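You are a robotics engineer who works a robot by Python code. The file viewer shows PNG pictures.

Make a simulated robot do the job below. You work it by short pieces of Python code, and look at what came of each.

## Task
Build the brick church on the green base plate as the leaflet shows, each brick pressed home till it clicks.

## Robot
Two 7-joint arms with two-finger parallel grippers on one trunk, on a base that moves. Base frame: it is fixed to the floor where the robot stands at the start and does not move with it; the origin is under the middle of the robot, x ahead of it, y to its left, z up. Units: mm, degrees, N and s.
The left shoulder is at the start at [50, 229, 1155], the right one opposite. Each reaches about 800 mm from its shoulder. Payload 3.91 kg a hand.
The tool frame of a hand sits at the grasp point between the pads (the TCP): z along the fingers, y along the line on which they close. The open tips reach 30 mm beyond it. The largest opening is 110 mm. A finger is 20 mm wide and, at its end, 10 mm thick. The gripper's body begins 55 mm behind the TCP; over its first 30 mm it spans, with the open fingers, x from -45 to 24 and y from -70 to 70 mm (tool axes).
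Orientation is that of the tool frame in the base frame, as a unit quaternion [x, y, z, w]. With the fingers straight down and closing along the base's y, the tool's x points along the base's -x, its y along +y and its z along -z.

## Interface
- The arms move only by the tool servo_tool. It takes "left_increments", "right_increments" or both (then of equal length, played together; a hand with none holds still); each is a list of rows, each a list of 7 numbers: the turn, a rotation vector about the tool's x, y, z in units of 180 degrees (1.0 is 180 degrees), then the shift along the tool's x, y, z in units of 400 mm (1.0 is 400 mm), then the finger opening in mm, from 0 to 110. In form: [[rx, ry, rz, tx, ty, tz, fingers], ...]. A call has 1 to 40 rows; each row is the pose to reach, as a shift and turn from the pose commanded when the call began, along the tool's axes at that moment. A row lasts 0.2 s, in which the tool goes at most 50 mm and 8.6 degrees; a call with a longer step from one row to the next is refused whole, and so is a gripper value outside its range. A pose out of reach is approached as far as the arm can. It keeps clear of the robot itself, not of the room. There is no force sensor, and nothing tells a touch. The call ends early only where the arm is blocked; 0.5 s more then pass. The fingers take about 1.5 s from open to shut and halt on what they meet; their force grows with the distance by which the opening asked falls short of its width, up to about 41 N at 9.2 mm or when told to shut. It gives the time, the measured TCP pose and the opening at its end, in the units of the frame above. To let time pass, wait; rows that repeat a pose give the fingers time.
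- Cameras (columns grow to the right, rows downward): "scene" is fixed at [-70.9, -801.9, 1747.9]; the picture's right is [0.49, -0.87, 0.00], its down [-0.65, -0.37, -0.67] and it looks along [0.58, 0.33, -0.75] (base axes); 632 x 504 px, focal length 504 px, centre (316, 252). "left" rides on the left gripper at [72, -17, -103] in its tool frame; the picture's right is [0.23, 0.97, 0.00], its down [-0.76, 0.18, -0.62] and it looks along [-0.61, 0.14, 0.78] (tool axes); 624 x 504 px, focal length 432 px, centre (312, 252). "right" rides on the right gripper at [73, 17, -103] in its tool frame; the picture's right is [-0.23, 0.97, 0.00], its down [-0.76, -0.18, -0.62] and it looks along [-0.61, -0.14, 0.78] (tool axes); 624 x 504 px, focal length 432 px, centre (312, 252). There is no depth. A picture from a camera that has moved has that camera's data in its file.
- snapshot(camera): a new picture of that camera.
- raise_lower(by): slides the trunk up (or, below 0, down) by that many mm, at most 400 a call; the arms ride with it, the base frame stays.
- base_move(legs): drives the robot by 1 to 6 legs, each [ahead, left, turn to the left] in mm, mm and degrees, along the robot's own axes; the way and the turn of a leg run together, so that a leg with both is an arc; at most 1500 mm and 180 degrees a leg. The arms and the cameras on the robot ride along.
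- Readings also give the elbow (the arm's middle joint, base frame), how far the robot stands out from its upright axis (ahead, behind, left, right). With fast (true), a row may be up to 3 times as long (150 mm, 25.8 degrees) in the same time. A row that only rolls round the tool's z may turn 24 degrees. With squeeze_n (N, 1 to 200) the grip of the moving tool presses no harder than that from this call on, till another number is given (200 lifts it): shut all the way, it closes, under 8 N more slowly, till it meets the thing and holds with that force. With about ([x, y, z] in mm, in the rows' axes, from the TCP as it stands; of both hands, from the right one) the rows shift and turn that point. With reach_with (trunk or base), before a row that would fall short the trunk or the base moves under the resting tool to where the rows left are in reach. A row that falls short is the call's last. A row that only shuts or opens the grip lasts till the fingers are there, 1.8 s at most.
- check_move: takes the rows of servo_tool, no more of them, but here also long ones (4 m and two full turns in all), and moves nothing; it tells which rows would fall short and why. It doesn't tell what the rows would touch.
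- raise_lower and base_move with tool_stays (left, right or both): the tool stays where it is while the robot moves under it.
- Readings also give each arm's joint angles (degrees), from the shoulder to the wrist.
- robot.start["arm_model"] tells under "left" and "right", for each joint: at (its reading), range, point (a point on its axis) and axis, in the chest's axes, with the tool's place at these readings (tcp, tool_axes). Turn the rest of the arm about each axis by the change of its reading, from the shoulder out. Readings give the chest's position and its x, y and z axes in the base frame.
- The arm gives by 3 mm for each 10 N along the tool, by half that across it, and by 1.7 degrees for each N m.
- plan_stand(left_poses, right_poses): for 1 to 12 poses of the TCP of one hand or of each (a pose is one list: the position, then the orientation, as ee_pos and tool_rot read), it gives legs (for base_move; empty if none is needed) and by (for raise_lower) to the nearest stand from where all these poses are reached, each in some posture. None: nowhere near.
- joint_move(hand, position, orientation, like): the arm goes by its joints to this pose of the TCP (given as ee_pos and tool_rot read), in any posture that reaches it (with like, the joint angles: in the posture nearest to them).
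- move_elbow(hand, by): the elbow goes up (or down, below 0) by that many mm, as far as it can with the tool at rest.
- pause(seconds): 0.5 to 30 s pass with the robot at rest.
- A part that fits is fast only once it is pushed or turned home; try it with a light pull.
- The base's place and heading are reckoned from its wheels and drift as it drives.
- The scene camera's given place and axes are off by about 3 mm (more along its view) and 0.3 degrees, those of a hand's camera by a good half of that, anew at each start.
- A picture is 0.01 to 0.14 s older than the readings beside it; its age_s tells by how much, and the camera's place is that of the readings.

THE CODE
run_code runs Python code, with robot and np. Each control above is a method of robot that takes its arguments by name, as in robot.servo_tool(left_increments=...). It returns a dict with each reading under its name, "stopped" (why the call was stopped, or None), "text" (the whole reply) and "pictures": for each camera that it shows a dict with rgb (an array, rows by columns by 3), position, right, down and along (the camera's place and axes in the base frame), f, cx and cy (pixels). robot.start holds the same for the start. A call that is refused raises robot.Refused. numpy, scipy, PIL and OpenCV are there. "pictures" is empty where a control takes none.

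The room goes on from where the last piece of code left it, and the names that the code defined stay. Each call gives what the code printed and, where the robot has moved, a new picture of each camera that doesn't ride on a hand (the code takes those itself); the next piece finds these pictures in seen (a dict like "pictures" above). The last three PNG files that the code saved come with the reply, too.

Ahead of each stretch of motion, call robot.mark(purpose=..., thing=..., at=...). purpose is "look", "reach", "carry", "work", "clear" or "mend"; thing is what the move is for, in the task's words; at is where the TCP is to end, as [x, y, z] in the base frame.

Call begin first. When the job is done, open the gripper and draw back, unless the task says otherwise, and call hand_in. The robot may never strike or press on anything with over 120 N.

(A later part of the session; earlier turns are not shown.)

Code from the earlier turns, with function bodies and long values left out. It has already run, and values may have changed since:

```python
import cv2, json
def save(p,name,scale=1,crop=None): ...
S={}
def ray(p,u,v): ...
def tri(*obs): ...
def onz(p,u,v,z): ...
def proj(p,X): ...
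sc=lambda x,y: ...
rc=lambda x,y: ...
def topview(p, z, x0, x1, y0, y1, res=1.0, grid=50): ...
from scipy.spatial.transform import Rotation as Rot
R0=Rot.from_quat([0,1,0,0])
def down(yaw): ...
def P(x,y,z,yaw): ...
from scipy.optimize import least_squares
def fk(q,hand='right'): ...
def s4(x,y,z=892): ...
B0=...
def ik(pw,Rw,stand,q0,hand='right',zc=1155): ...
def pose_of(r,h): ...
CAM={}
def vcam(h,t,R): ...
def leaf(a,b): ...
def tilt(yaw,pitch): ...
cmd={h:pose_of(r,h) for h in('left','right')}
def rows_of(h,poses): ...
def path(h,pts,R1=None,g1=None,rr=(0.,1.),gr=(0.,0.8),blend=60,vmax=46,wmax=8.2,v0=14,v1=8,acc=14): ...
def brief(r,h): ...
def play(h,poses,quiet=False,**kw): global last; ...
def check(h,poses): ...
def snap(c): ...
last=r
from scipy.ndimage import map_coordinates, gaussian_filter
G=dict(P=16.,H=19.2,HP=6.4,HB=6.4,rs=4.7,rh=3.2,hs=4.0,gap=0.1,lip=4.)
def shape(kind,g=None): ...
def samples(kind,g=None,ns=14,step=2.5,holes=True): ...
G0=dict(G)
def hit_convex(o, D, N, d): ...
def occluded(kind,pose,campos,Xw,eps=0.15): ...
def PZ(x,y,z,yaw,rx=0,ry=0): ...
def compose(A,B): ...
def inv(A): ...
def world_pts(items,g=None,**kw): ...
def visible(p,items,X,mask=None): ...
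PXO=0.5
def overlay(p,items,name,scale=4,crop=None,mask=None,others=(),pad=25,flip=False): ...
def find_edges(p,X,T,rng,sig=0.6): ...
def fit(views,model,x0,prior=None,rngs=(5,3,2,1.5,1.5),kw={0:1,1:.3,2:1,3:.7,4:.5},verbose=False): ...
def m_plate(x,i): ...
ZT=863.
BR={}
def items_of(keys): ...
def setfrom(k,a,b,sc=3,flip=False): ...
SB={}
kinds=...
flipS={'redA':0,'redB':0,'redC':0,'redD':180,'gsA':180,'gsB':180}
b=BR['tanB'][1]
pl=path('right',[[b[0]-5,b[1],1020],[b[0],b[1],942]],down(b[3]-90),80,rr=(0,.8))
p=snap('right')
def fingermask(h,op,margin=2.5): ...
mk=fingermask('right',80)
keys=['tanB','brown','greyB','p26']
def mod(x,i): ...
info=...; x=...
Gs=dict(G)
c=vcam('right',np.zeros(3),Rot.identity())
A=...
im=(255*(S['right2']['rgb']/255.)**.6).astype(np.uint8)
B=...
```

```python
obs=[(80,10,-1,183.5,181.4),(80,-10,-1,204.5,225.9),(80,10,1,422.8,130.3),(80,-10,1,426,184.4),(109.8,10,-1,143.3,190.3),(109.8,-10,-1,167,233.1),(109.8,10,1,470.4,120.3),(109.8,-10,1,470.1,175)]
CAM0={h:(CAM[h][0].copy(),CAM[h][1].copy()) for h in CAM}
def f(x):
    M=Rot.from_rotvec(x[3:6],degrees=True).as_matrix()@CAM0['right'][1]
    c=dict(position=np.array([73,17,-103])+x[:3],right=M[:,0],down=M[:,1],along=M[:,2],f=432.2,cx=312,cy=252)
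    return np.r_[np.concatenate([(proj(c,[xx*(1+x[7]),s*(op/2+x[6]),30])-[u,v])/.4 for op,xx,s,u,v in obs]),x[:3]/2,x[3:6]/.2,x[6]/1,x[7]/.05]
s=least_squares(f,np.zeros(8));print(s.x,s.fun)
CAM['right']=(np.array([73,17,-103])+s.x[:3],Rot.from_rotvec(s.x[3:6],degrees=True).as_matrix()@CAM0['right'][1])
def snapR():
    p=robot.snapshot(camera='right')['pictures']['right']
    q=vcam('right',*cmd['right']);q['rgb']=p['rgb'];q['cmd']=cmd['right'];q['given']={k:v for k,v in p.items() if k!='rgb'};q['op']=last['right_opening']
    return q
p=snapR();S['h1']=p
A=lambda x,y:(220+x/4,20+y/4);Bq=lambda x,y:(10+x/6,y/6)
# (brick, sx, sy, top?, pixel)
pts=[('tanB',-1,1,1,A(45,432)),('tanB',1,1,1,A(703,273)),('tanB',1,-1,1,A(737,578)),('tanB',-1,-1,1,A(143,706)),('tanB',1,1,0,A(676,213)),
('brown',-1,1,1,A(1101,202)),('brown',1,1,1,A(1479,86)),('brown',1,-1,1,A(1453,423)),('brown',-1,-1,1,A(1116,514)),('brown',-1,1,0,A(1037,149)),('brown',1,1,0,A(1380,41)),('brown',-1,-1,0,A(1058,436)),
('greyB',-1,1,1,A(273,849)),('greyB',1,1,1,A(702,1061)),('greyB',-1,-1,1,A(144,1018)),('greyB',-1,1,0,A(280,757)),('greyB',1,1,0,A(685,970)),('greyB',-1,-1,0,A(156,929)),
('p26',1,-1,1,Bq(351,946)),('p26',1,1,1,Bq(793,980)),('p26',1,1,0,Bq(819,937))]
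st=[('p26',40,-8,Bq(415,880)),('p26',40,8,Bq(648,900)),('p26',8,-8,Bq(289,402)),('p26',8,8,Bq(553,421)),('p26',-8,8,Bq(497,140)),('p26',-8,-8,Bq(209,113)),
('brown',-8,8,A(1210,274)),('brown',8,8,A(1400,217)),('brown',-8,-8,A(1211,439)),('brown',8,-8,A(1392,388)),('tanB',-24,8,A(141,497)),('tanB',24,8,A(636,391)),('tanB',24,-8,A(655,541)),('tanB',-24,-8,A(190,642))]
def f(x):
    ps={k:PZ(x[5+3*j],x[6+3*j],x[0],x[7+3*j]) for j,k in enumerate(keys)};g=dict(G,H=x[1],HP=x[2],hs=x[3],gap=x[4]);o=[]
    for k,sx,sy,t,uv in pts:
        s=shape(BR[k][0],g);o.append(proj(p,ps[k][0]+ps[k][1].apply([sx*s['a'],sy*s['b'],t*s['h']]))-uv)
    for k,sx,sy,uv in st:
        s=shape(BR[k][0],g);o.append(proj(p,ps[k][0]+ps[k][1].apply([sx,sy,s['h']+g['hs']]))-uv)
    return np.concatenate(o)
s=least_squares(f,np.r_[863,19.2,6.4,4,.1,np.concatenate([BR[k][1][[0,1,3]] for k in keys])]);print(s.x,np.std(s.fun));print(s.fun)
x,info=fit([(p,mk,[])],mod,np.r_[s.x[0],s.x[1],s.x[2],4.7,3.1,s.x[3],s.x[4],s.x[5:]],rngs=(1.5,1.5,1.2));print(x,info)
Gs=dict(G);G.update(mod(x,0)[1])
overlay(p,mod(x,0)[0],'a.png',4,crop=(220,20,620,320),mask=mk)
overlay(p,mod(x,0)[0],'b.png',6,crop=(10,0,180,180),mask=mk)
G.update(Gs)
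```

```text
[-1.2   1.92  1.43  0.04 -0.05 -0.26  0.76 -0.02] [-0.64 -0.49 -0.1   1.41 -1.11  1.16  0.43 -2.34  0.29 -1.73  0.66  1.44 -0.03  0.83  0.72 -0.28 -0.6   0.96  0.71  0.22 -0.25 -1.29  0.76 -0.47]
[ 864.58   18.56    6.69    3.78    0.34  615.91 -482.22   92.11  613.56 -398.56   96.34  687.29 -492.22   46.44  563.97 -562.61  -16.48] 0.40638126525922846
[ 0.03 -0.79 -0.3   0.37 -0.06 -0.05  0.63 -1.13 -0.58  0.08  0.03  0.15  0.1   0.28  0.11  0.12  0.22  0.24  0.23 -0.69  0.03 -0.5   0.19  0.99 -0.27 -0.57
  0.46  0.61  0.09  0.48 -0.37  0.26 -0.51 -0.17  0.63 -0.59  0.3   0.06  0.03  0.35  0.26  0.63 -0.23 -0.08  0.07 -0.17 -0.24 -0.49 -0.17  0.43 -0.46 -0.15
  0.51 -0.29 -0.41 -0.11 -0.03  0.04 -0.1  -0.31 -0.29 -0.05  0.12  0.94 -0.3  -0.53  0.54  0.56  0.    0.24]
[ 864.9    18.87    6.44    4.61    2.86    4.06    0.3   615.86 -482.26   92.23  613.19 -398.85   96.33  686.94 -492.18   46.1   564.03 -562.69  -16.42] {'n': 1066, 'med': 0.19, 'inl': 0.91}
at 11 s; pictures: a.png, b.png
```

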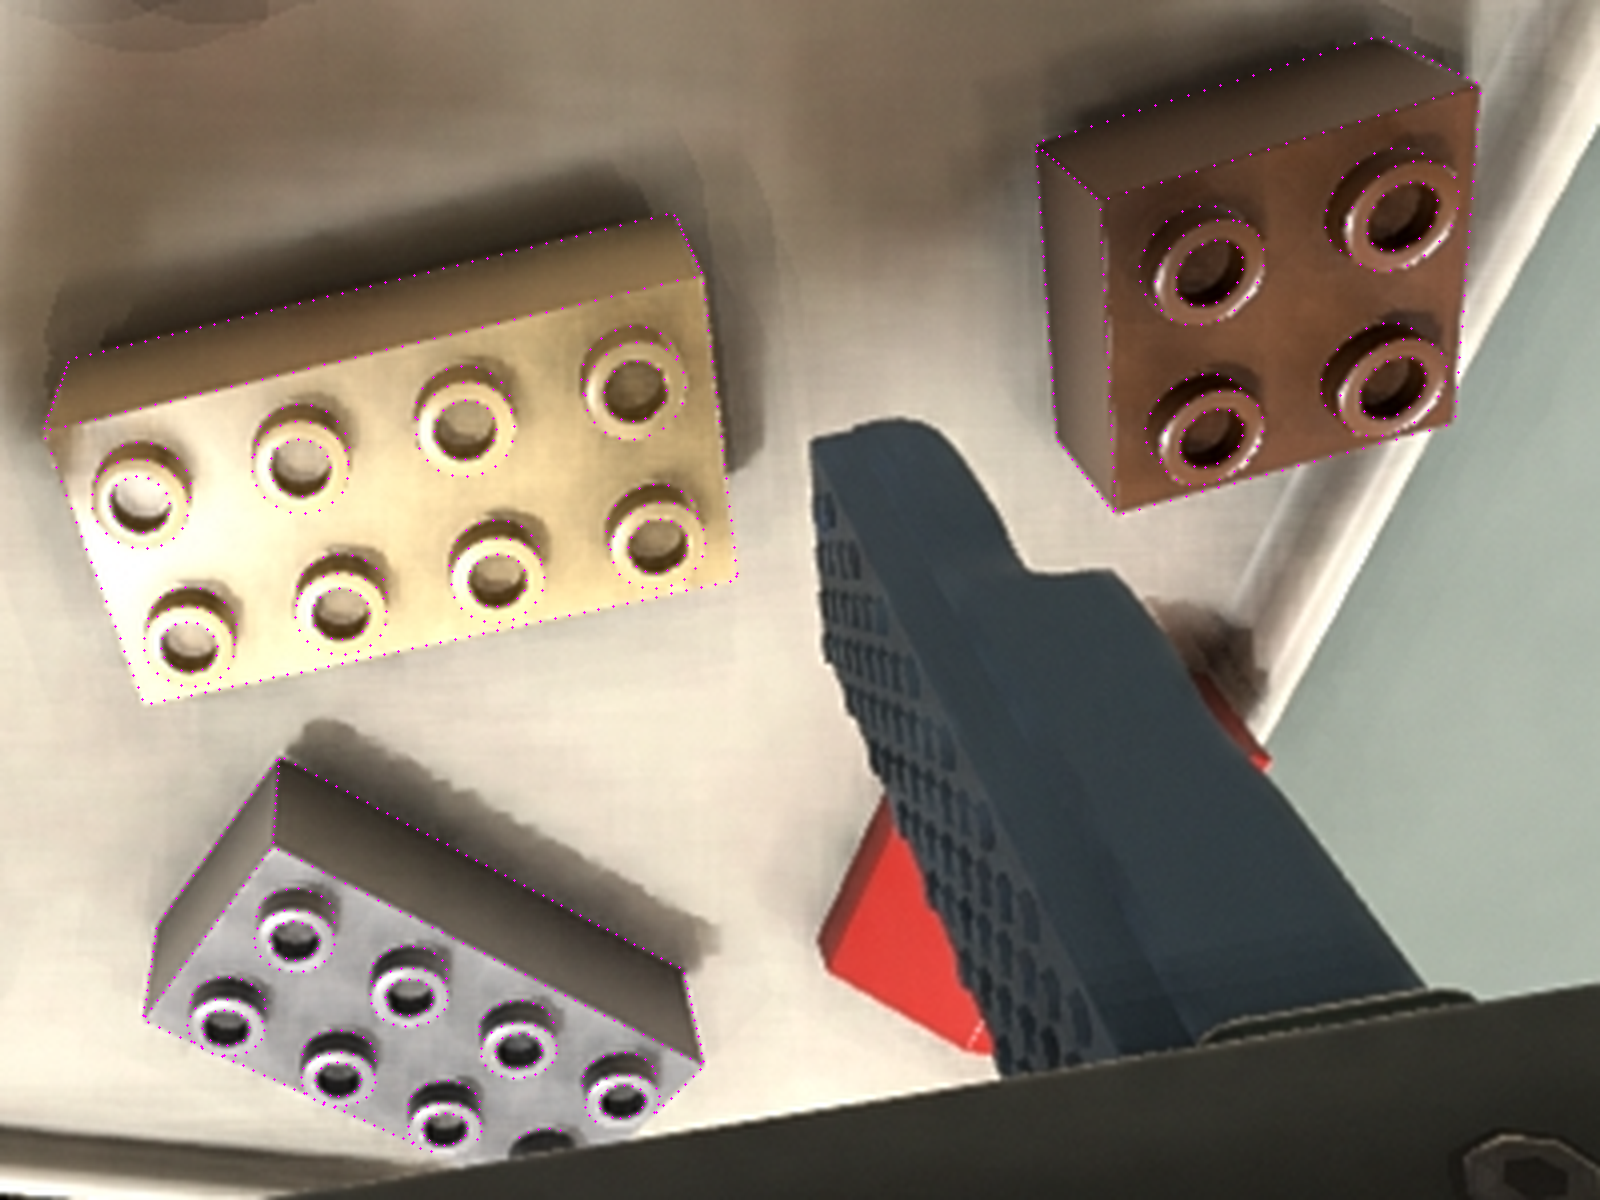

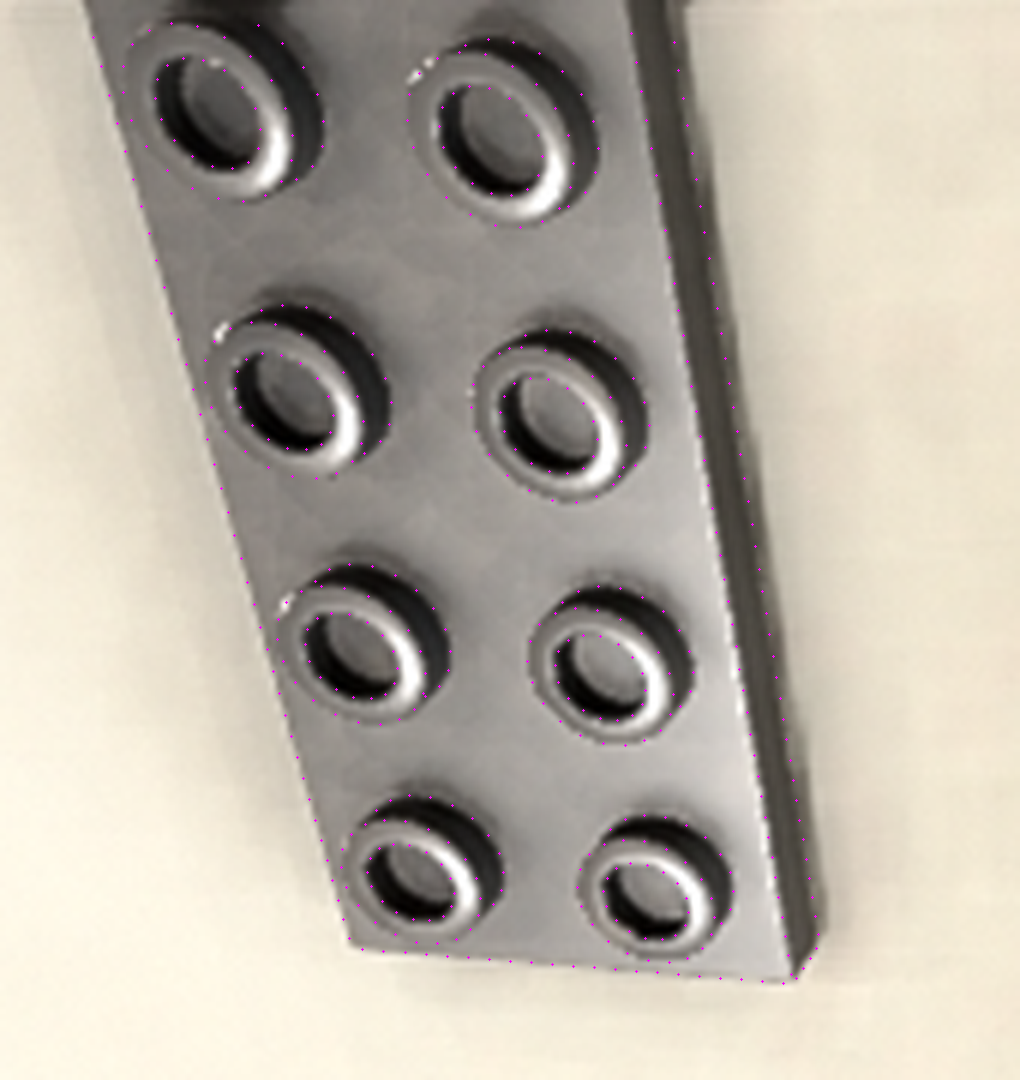

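```python
G.update(H=19.2,HP=6.4,rs=4.62,rh=2.86,hs=4.0,gap=0.3);G0.update(G);ZT=864.6
for k in BR: BR[k][1]=np.r_[BR[k][1][:2]+[0.5,5],ZT,BR[k][1][3]]
for j,k in enumerate(keys): BR[k][1]=np.array([x[7+3*j],x[8+3*j],ZT,x[9+3*j]])
def edge_score(p,items,mask,others=(),shifts=None):
    if 'gx' not in p:
        sm=np.stack([gaussian_filter(np.sqrt(p['rgb'][...,c].astype(float))*16,1.0) for c in range(3)])
        gy,gx=np.gradient(sm,axis=(1,2));p['gx']=((gx*gx).sum(0),(gx*gy).sum(0),(gy*gy).sum(0))
    X,T,K=world_pts(items);m=visible(p,list(items)+list(others),X,mask)&(K!=1);X,T=X[m],T[m]
    uv=proj(p,X);t=proj(p,X+.1*T)-uv;t/=np.linalg.norm(t,axis=1)[:,None]+1e-9;n=np.c_[-t[:,1],t[:,0]]
    U=proj(p,X[None]+shifts[:,None])-PXO
    a,b,c=[map_coordinates(g,[U[...,1],U[...,0]],order=1,mode='constant') for g in p['gx']]
    gn=np.sqrt(np.maximum(a*n[:,0]**2+2*b*n[:,0]*n[:,1]+c*n[:,1]**2,0));gt=np.sqrt(np.maximum(a+c-gn**2,0))
    return (np.sqrt(gn)-np.sqrt(gt)).mean(1)
def coarse(p,mkitems,x0,mask,others=(),r=7,dyaw=(-3,-1.5,0,1.5,3),dz=(0,),step=.5):
    g=np.arange(-r,r+.01,step);sh=np.array([(a,b,c) for a in g for b in g for c in dz]);best=(-9,None)
    for dy in dyaw:
        x=np.array(x0,float)+[0,0,0,dy];s=edge_score(p,mkitems(x),mask,others,sh);j=s.argmax()
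        if s[j]>best[0]: best=(s[j],x+np.r_[sh[j],0])
    return best[1]
def locate(k,p,r=7,dyaw=(-3,-1.5,0,1.5,3),name='a.png'):
    kind=BR[k][0];mk=fingermask('right',p['op']);mi=lambda x:[(kind,PZ(*x))]
    x=coarse(p,mi,BR[k][1],mk,r=r,dyaw=dyaw)
    x,info=fit([(p,mk,[])],lambda x,i:(mi(x),G),x,prior=[9,9,.5,9],rngs=(2.5,1.5,1.2))
    print(k,x,'moved',x-BR[k][1],info);BR[k][1]=x
    if name: overlay(p,mi(x),name,4,mask=mk,pad=45)
    return x
def wrap(a): return (a+180)%360-180
def yaw_of(R): 
    v=(R*R0.inv()).apply([1,0,0]);return np.degrees(np.arctan2(v[1],v[0]))
def byaw(R): v=R.apply([1,0,0]);return np.degrees(np.arctan2(v[1],v[0]))
Hh=19.2
# church frame: X from tower to nave end, Y away from the leaflet's viewer, origin on the plate's top
CHx=np.array([664.0,-144.4,865.3,37.5+180])
PLAN={'tanB':(0,16,0,0),'tanA':(0,-16,0,0),'greyB':(-48,0,0,90),'tanD':(48,0,0,90)}
BUILT=[]
def church(x,keys=None,base=True):
    C=PZ(*x);it=[('base',compose(C,PZ(0,0,-G['HB'],0)))] if base else []
    return it+[(BR[k][0],compose(C,PZ(*PLAN[k]))) for k in(BUILT if keys is None else keys)]
def grasp(xyz,yaw,pre,close=0,**kw):
    p0=cmd['right'][0];xyz=np.array(xyz,float)
    pl=path('right',[np.r_[xyz[:2],xyz[2]+.55*(p0[2]-xyz[2])],xyz],down(yaw) if np.isscalar(yaw) else yaw,pre,rr=(0,.45),gr=(0,.5),blend=10,vmax=16,v0=10,v1=6)
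    return play('right',pl+[(pl[-1][0],pl[-1][1],close)],**kw)
b=locate('tanB',p,name=None)
grasp([b[0],b[1],b[2]+7.5+30],b[3]-90,73)
HELD=compose(inv(cmd['right']),PZ(*b))
p=snapR();S['g1']=p
overlay(p,[('b24',compose(cmd['right'],HELD))],'a.png',4,pad=45)
```

```text
tanB [ 615.83 -482.25  864.69   92.22] moved [-0.03  0.    0.09 -0.  ] {'n': 301, 'med': 0.18, 'inl': 0.93}
t=12.6 right pos [ 614.2 -483.2  902.7] -cmd [-1.63 -0.95  0.51] rot [ 0.23  0.   -0.16] open 62.4 q [69.8, 64.9, -75.5, 100.1, -98.9, 87.7, -138.2] chest z 1154.3 stopped=None
at 13 s; pictures: scene, a.png
```

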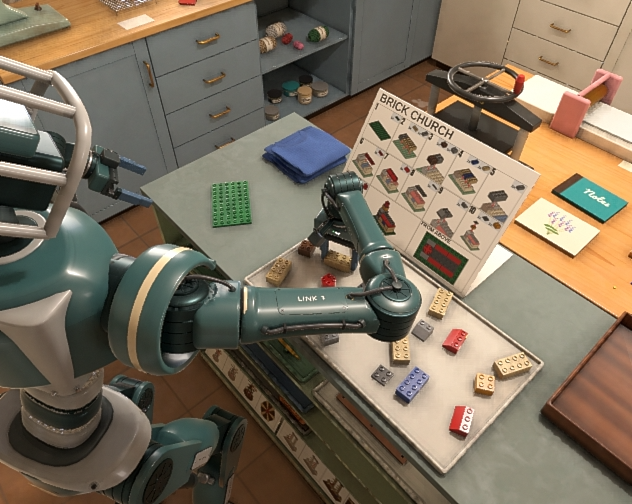

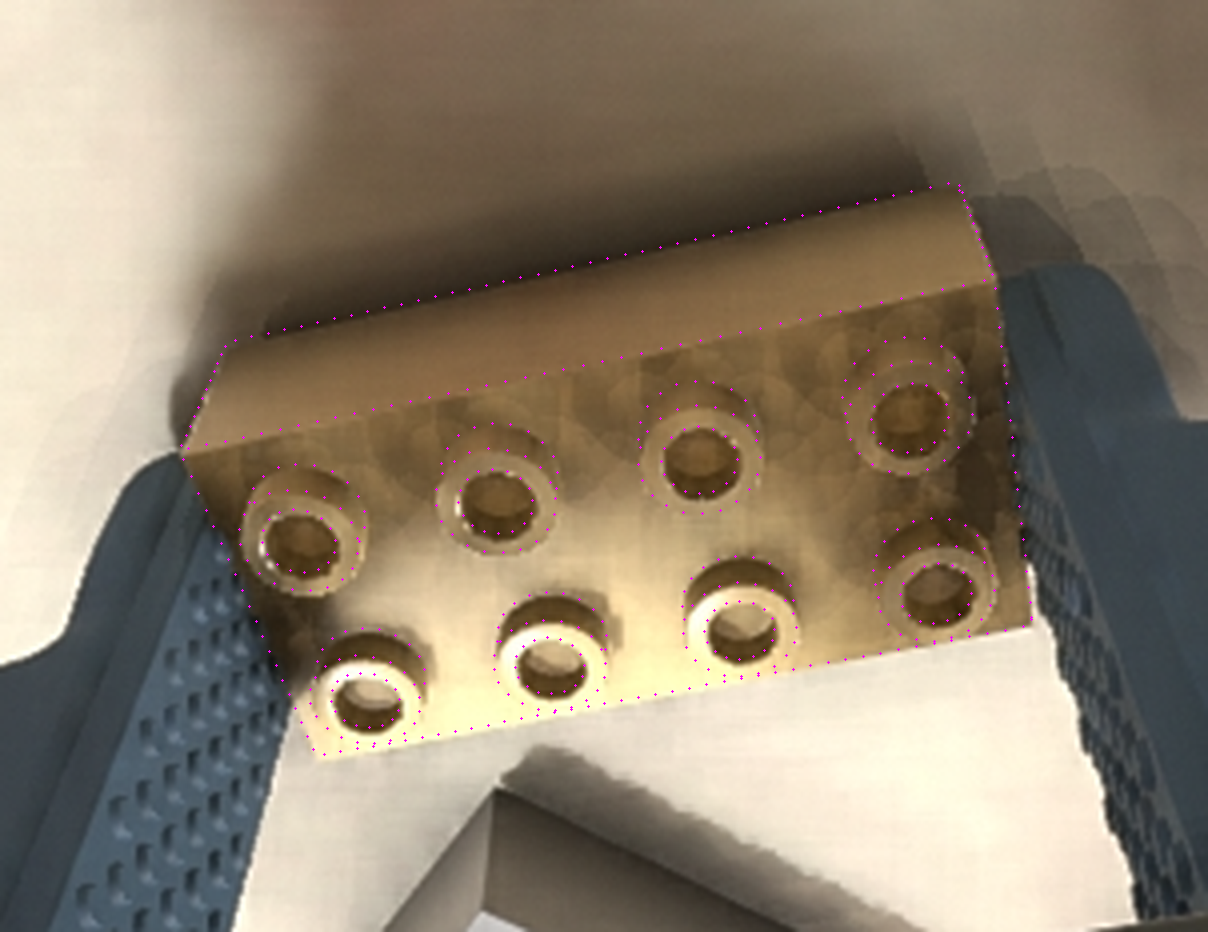

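```python
def target(k,handyaw,x=None):
    """hand pose that seats the held piece; the piece's symmetric twin nearest to handyaw is used"""
    T=compose(PZ(*(CHx if x is None else x)),PZ(*PLAN[k]));kind=BR[k][0]
    syms={'b24':(0,180),'p26':(0,180),'s3':(0,),'s2':(0,)}.get(kind,(0,90,180,270))
    c=[compose(compose(T,PZ(0,0,0,s)),inv(HELD)) for s in syms]
    return min(c,key=lambda h:abs(wrap(yaw_of(h[1])-handyaw)))
def carry(k,handyaw,up=14,zc=None,name=None):
    t,R=target(k,handyaw);p0=cmd['right'][0];zc=zc or max(p0[2]+55,t[2]+up+35)
    robot.mark(purpose='carry',thing=name or k,at=[float(v) for v in t])
    pl=path('right',[np.r_[p0[:2],zc],np.r_[t[:2],zc],t+[0,0,up]],R,rr=(.08,.9),blend=35,v0=10,v1=6)
    return play('right',pl)
def measure(k,p,r=0,name='a.png',free_tilt=True):
    global CHx,HELD
    kind=BR[k][0];mk=fingermask('right',p['op']);hp=compose(p['cmd'],HELD)
    mh=lambda x:[(kind,compose(hp,PZ(*x)))]
    x0=np.zeros(6)
    xh,info=fit([(p,mk,[])],lambda x,i:(mh(x),G),x0,prior=[3,3,1,3,.7,.7],rngs=(4,2.5,1.5,1.2))
    hi=mh(xh);x=CHx.copy()
    if r: x=coarse(p,church,x,mk,hi,r=r,dyaw=(-1,0,1),dz=(-3,-1.5,0,1.5,3),step=.7)
    x,info2=fit([(p,mk,hi)],lambda x,i:(church(x),G),x,rngs=(3,2,1.5,1.2))
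    print('held change',xh,info);print('church',x,'change',x-CHx,info2)
    CHx=x;HELD=compose(inv(p['cmd']),hi[0][1])
    if name: overlay(p,church(x)+hi,name,3,mask=mk,pad=10)
carry('tanB',-52.5,name='tan 2x4 brick (step 2)')
p=snapR();S['p1']=p
measure('tanB',p,r=7)
t,R=target('tanB',-52.5);print(t-cmd['right'][0],np.degrees((R*cmd['right'][1].inv()).as_rotvec()))
pL=snap('left');save(pL['rgb'][:300,100:480][::-1,::-1],'b.png',3)
```

```text
t=15.3 right pos [ 674.4 -157.2  917.4] -cmd [ 0.66 -0.11  0.6 ] rot [-0.05 -0.1  -0.07] open 62.4 q [79.1, 8.3, -78.8, 59.6, -104.3, 92.7, -67.8] chest z 1152.2 stopped=None
held change [ 0.15 -0.01  0.57  0.27  0.08  0.07] {'n': 273, 'med': 0.23, 'inl': 0.94}
church [ 664.41 -145.52  865.35  217.99] change [ 0.41 -1.12  0.05  0.49] {'n': 1016, 'med': 0.21, 'inl': 0.86}
[  0.33  -1.11 -14.53] [-0.02 -0.11  0.21]
at 15 s; pictures: scene, a.png, b.png
```

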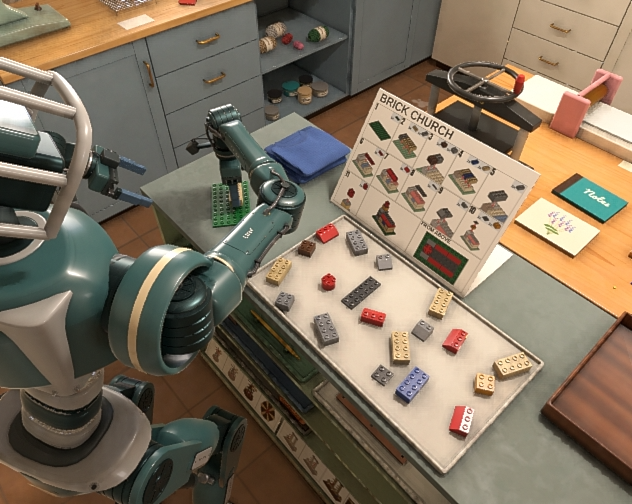

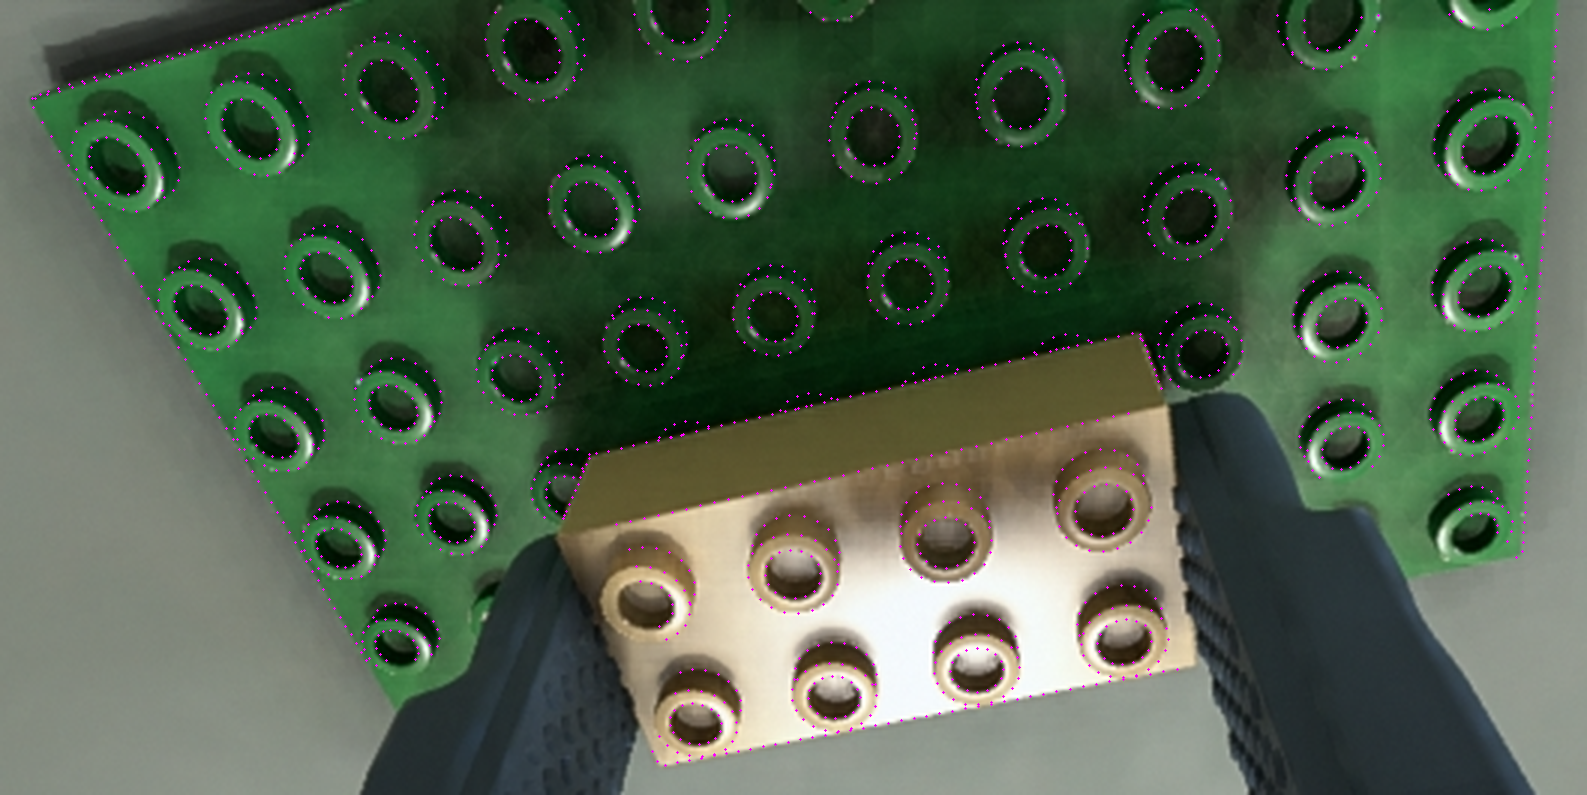

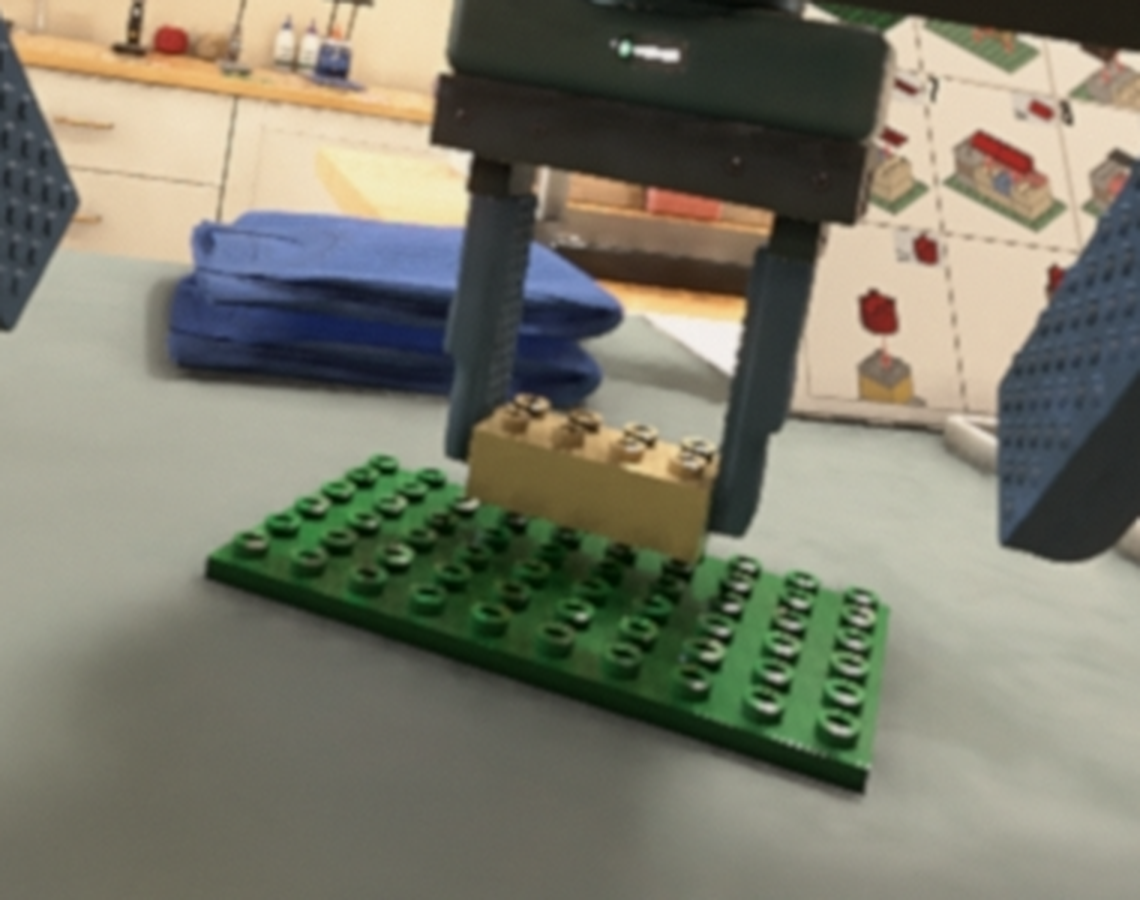

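```python
def gap(k,p,name=None,dz0=None):
    """pose of piece k against its seat, both fitted in this picture"""
    kind=BR[k][0];mk=fingermask('right',p['op']);hp=compose(p['cmd'],HELD)
    mh=lambda x:[(kind,compose(hp,PZ(*x)))]
    x=coarse(p,mh,np.zeros(4),mk,r=1,dyaw=(0,),dz=np.arange(-1,5.1,.5))
    xh,info=fit([(p,mk,[])],lambda x,i:(mh(x),G),np.r_[x,0,0],prior=[3,3,2,3,.7,.7],rngs=(3,2,1.5,1.2))
    hi=mh(xh);seat=compose(PZ(*CHx),PZ(*PLAN[k]));d=hi[0][1][0]-seat[0]
    x=CHx+np.r_[d,0]
    x=coarse(p,church,x,mk,hi,r=2.5,dyaw=(0,),dz=np.arange(-5,1.1,.5))
    xc,info2=fit([(p,mk,hi)],lambda x,i:(church(x),G),np.r_[x,0,0],prior=[9,9,9,9,2,2],rngs=(3,2,1.5,1.2))
    seat=compose(PZ(*xc),PZ(*PLAN[k]));C=PZ(*xc)
    d=C[1].inv().apply(hi[0][1][0]-seat[0]);up=C[1].inv().apply(hi[0][1][1].apply([0,0,1]))
    dy=(byaw(hi[0][1][1])-byaw(seat[1])+45)%90-45
    print('gap XYZ',d,'yaw %.2f'%dy,'tilt',np.degrees(up[:2]),'| slip',xh[:3],'| church shift',xc-np.r_[CHx,0,0],info['inl'],info2['inl'])
    if name: overlay(p,church(xc)+hi,name,3,mask=mk,pad=10)
    return d
def lview(name='b.png',crop=(150,20,450,230),s=4):
    q=snap('left');x0,y0,x1,y1=crop
    save((255*(q['rgb'][y0:y1,x0:x1][::-1,::-1]/255.)**.8).astype(np.uint8),name,s);return q
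t,R=target('tanB',-52.5);SEAT=(t,R)
robot.mark(purpose='work',thing='tan 2x4 brick: press home',at=[float(v) for v in t])
play('right',[(t+[0,0,z],R,0) for z in(9,5,2,0)])
p=snapR();gap('tanB',p,'a.png');lview()
```

```text
t=16.4 right pos [ 674.5 -158.2  906.3] -cmd [0.43 0.   4.03] rot [ 0.13 -0.2  -0.07] open 62.4 q [78.1, 8.5, -79.3, 59.6, -104.9, 91.3, -68.1] chest z 1152.3 stopped=None
gap XYZ [-0.07 -0.25  3.75] yaw 0.16 tilt [ 0.45 -0.08] | slip [0.01 0.   0.07] | church shift [ 0.12 -0.22 -3.68 -0.2   0.02 -0.47] 0.91 0.91
at 16 s; pictures: scene, a.png, b.png
```

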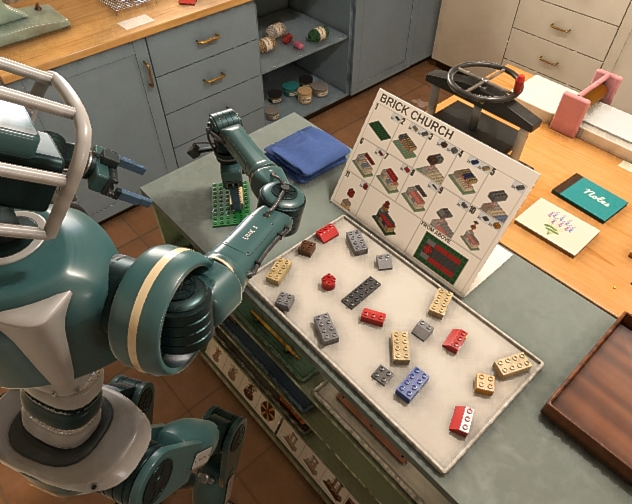

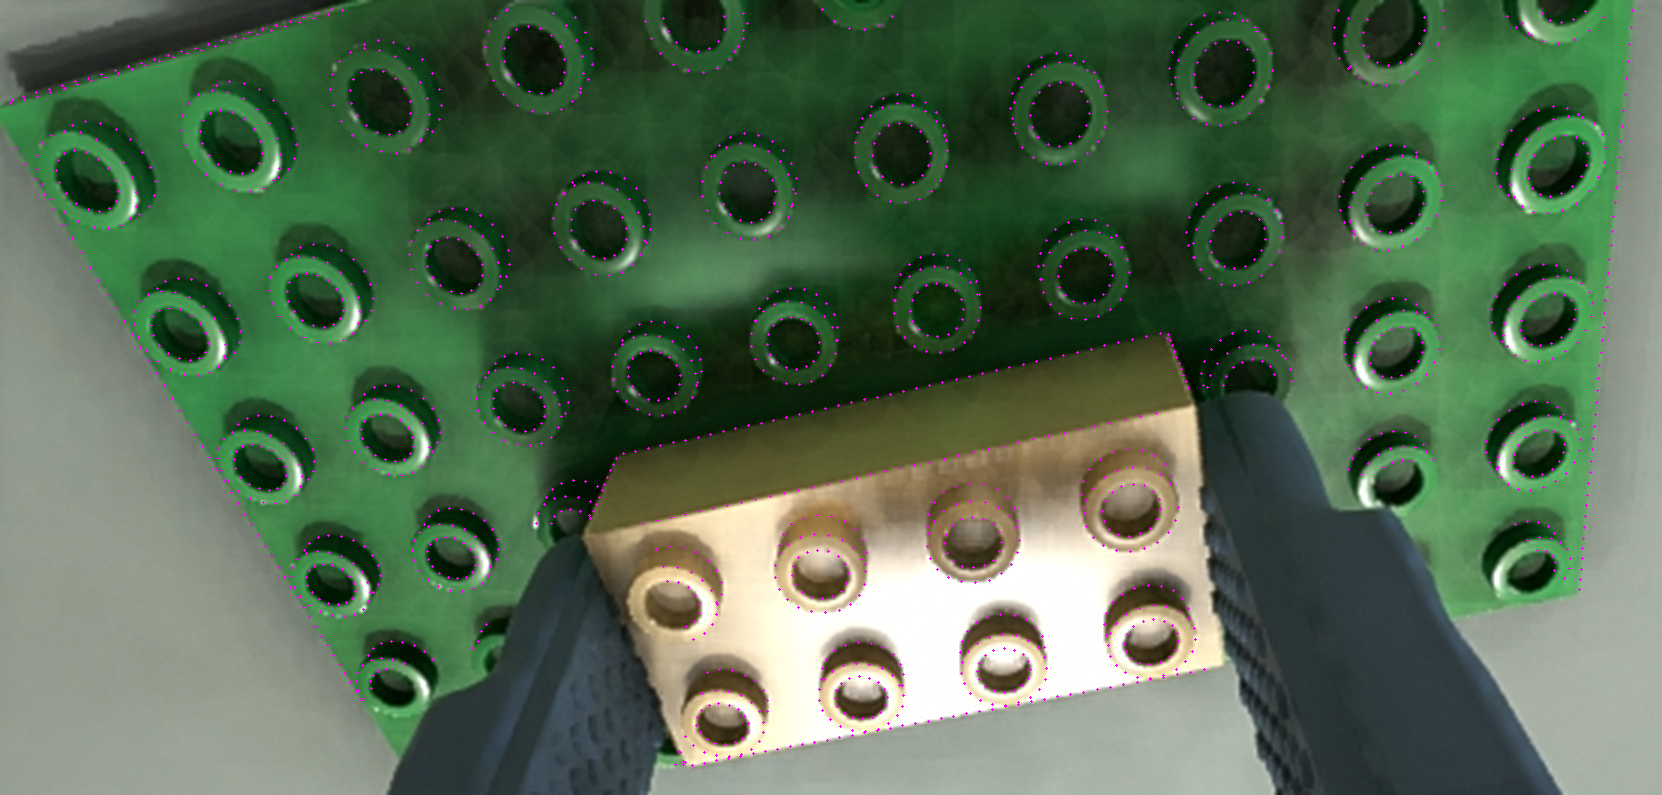

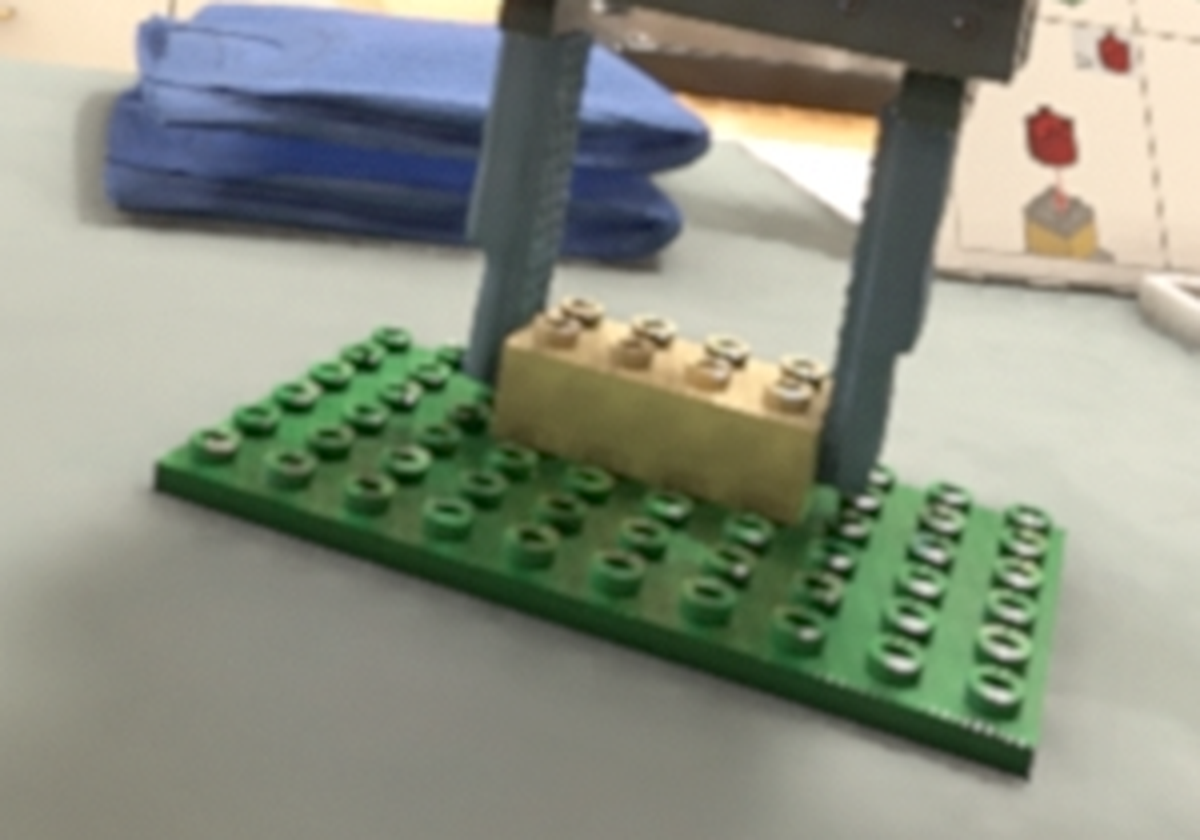

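```python
for z in(-3,-6,-9):
    play('right',[(t+[0,0,z],R,0)])
    p=snapR();d=gap('tanB',p,'a.png')
    if d[2]<.7: break
q=lview()
```

```text
t=16.8 right pos [ 674.4 -158.2  906.2] -cmd [0.33 0.   6.93] rot [ 0.18 -0.35 -0.18] open 62.4 q [78.0, 8.5, -79.4, 59.6, -104.9, 91.2, -68.2] chest z 1152.3 stopped=None
gap XYZ [-0.06 -0.26  3.64] yaw 0.21 tilt [ 0.57 -0.06] | slip [-0.    0.01  0.05] | church shift [ 0.13 -0.22 -6.58 -0.25  0.01 -0.61] 0.89 0.92
t=17.2 right pos [ 674.4 -158.2  906. ] -cmd [0.33 0.   9.73] rot [ 0.13 -0.46 -0.18] open 62.4 q [78.0, 8.5, -79.4, 59.5, -105.0, 91.1, -68.2] chest z 1152.3 stopped=None
gap XYZ [-0.07 -0.25  3.38] yaw 0.17 tilt [ 0.64 -0.  ] | slip [-0.01  0.    0.07] | church shift [ 0.11 -0.23 -9.33 -0.24  0.09 -0.7 ] 0.91 0.91
t=17.8 right pos [ 674.9 -159.3  902.3] -cmd [ 0.83 -1.1   9.03] rot [ 0.23 -0.51 -0.07] open 62.4 q [77.8, 8.5, -79.5, 59.5, -105.1, 90.8, -68.2] chest z 1152.2 stopped=None
gap XYZ [-0.08 -0.22  1.  ] yaw 0.15 tilt [ 0.67 -0.23] | slip [-0.02 -0.02  0.05] | church shift [ 0.11 -0.22 -9.92 -0.25 -0.12 -0.75] 0.9 0.92
at 18 s; pictures: scene, a.png, b.png
```

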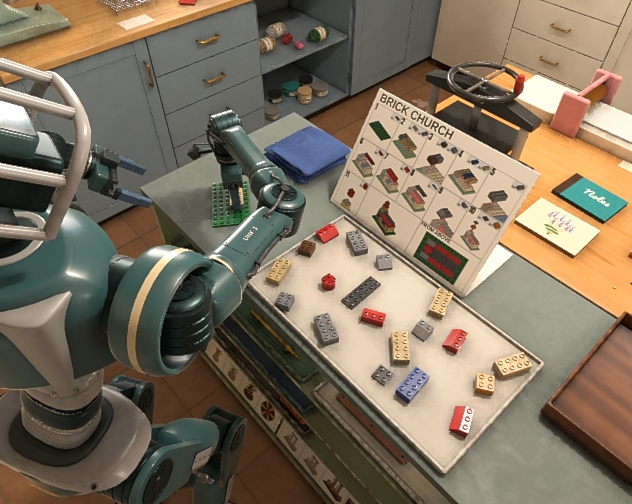

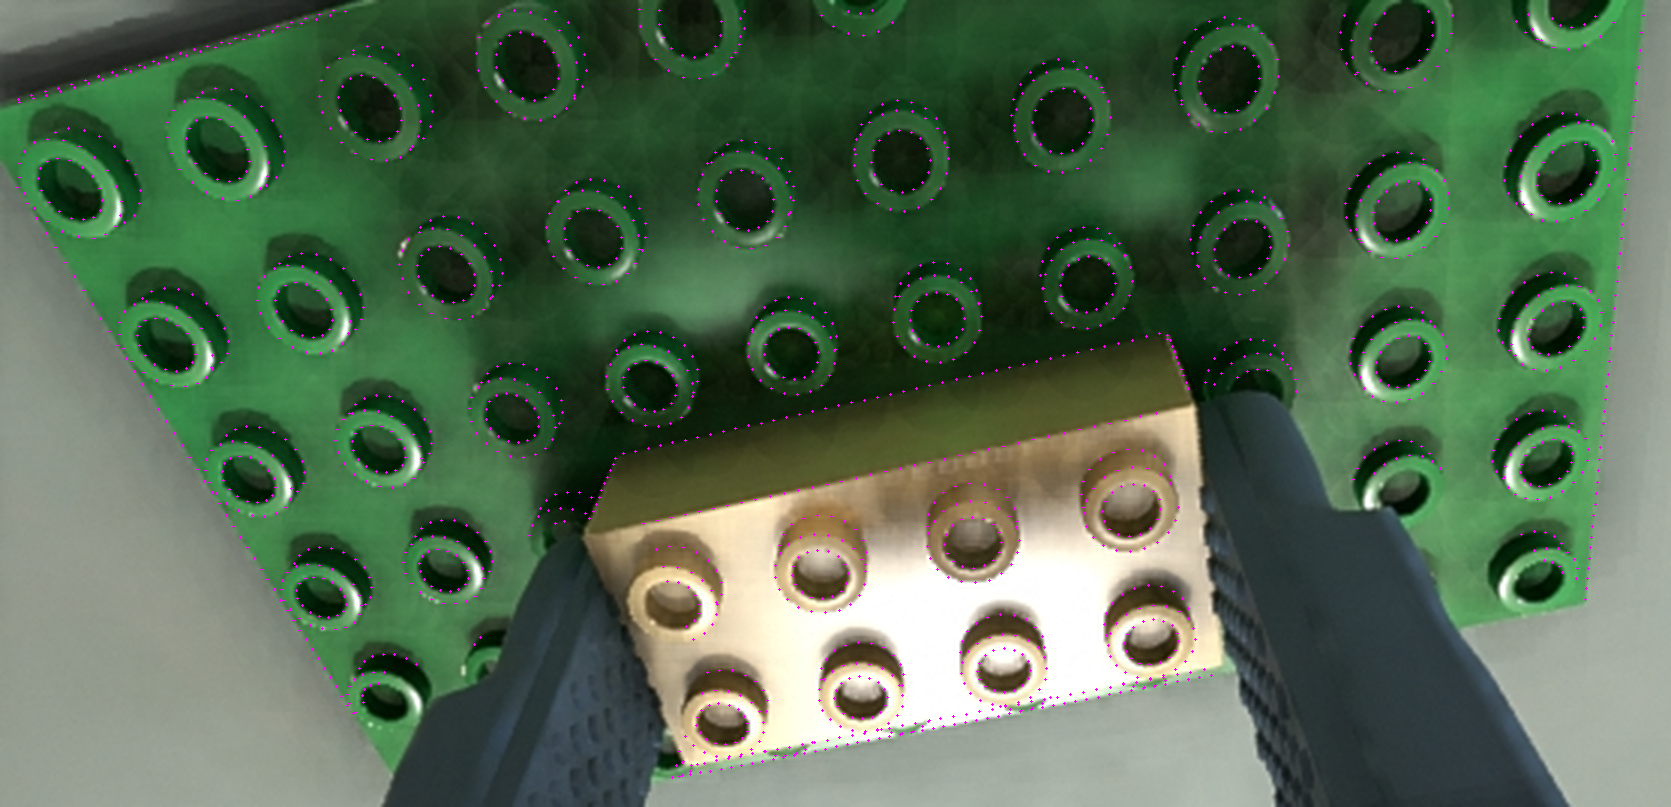

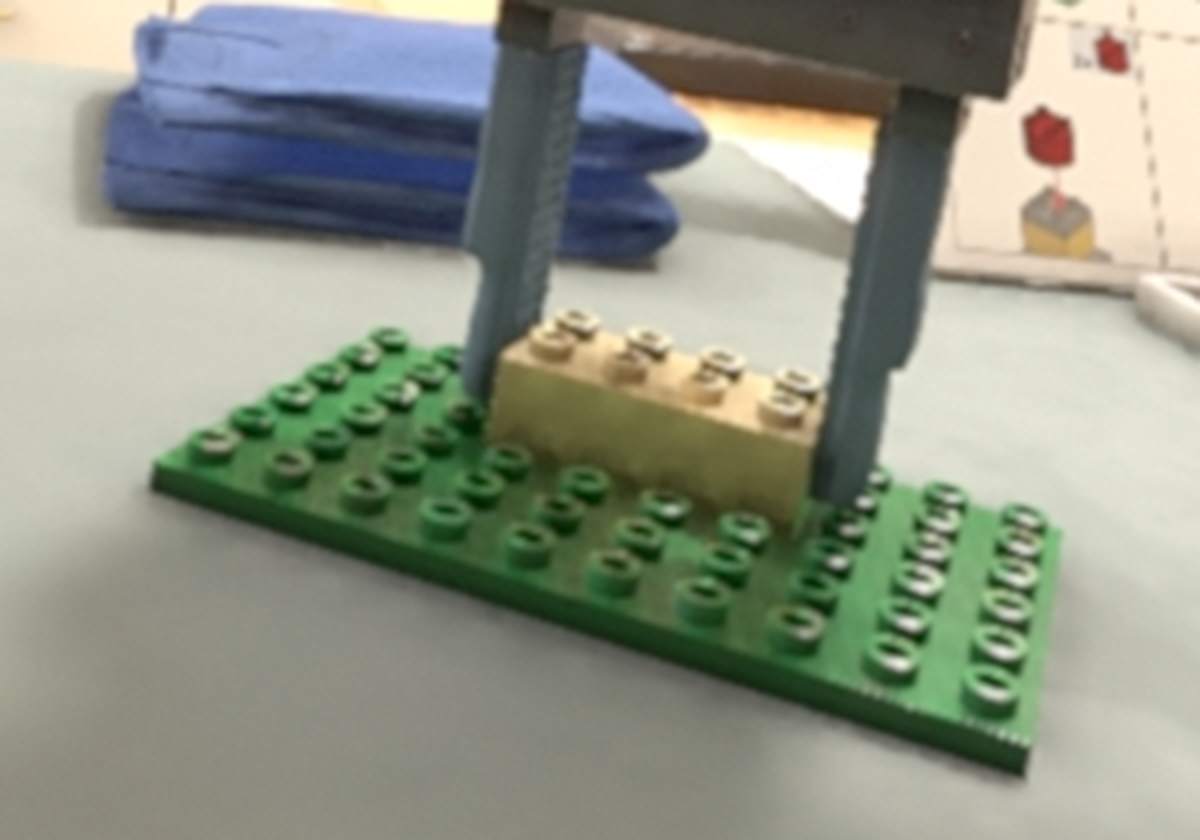

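```python
for z in(-12,-15):
    play('right',[(t+[0,0,z],R,0)])
    p=snapR();d=gap('tanB',p,'a.png')
q=lview()
```

```text
t=18.2 right pos [ 674.8 -159.3  902. ] -cmd [ 0.73 -1.1  11.73] rot [ 0.23 -0.51 -0.07] open 62.4 q [77.8, 8.4, -79.5, 59.3, -105.1, 90.7, -68.3] chest z 1152.8 stopped=None
gap XYZ [-0.09 -0.24  0.73] yaw 0.17 tilt [ 0.73 -0.15] | slip [-0.02 -0.    0.04] | church shift [  0.11  -0.22 -12.66  -0.24  -0.08  -0.79] 0.92 0.91
t=18.6 right pos [ 674.9 -159.3  902. ] -cmd [ 0.83 -1.1  14.73] rot [ 0.28 -0.41 -0.07] open 62.4 q [77.7, 8.3, -79.5, 59.0, -105.1, 90.7, -68.5] chest z 1152.9 stopped=None
gap XYZ [-0.08 -0.23  0.67] yaw 0.17 tilt [ 0.63 -0.12] | slip [-0.03 -0.01  0.04] | church shift [  0.11  -0.22 -15.61  -0.25  -0.05  -0.7 ] 0.91 0.91
at 19 s; pictures: scene, a.png, b.png
```

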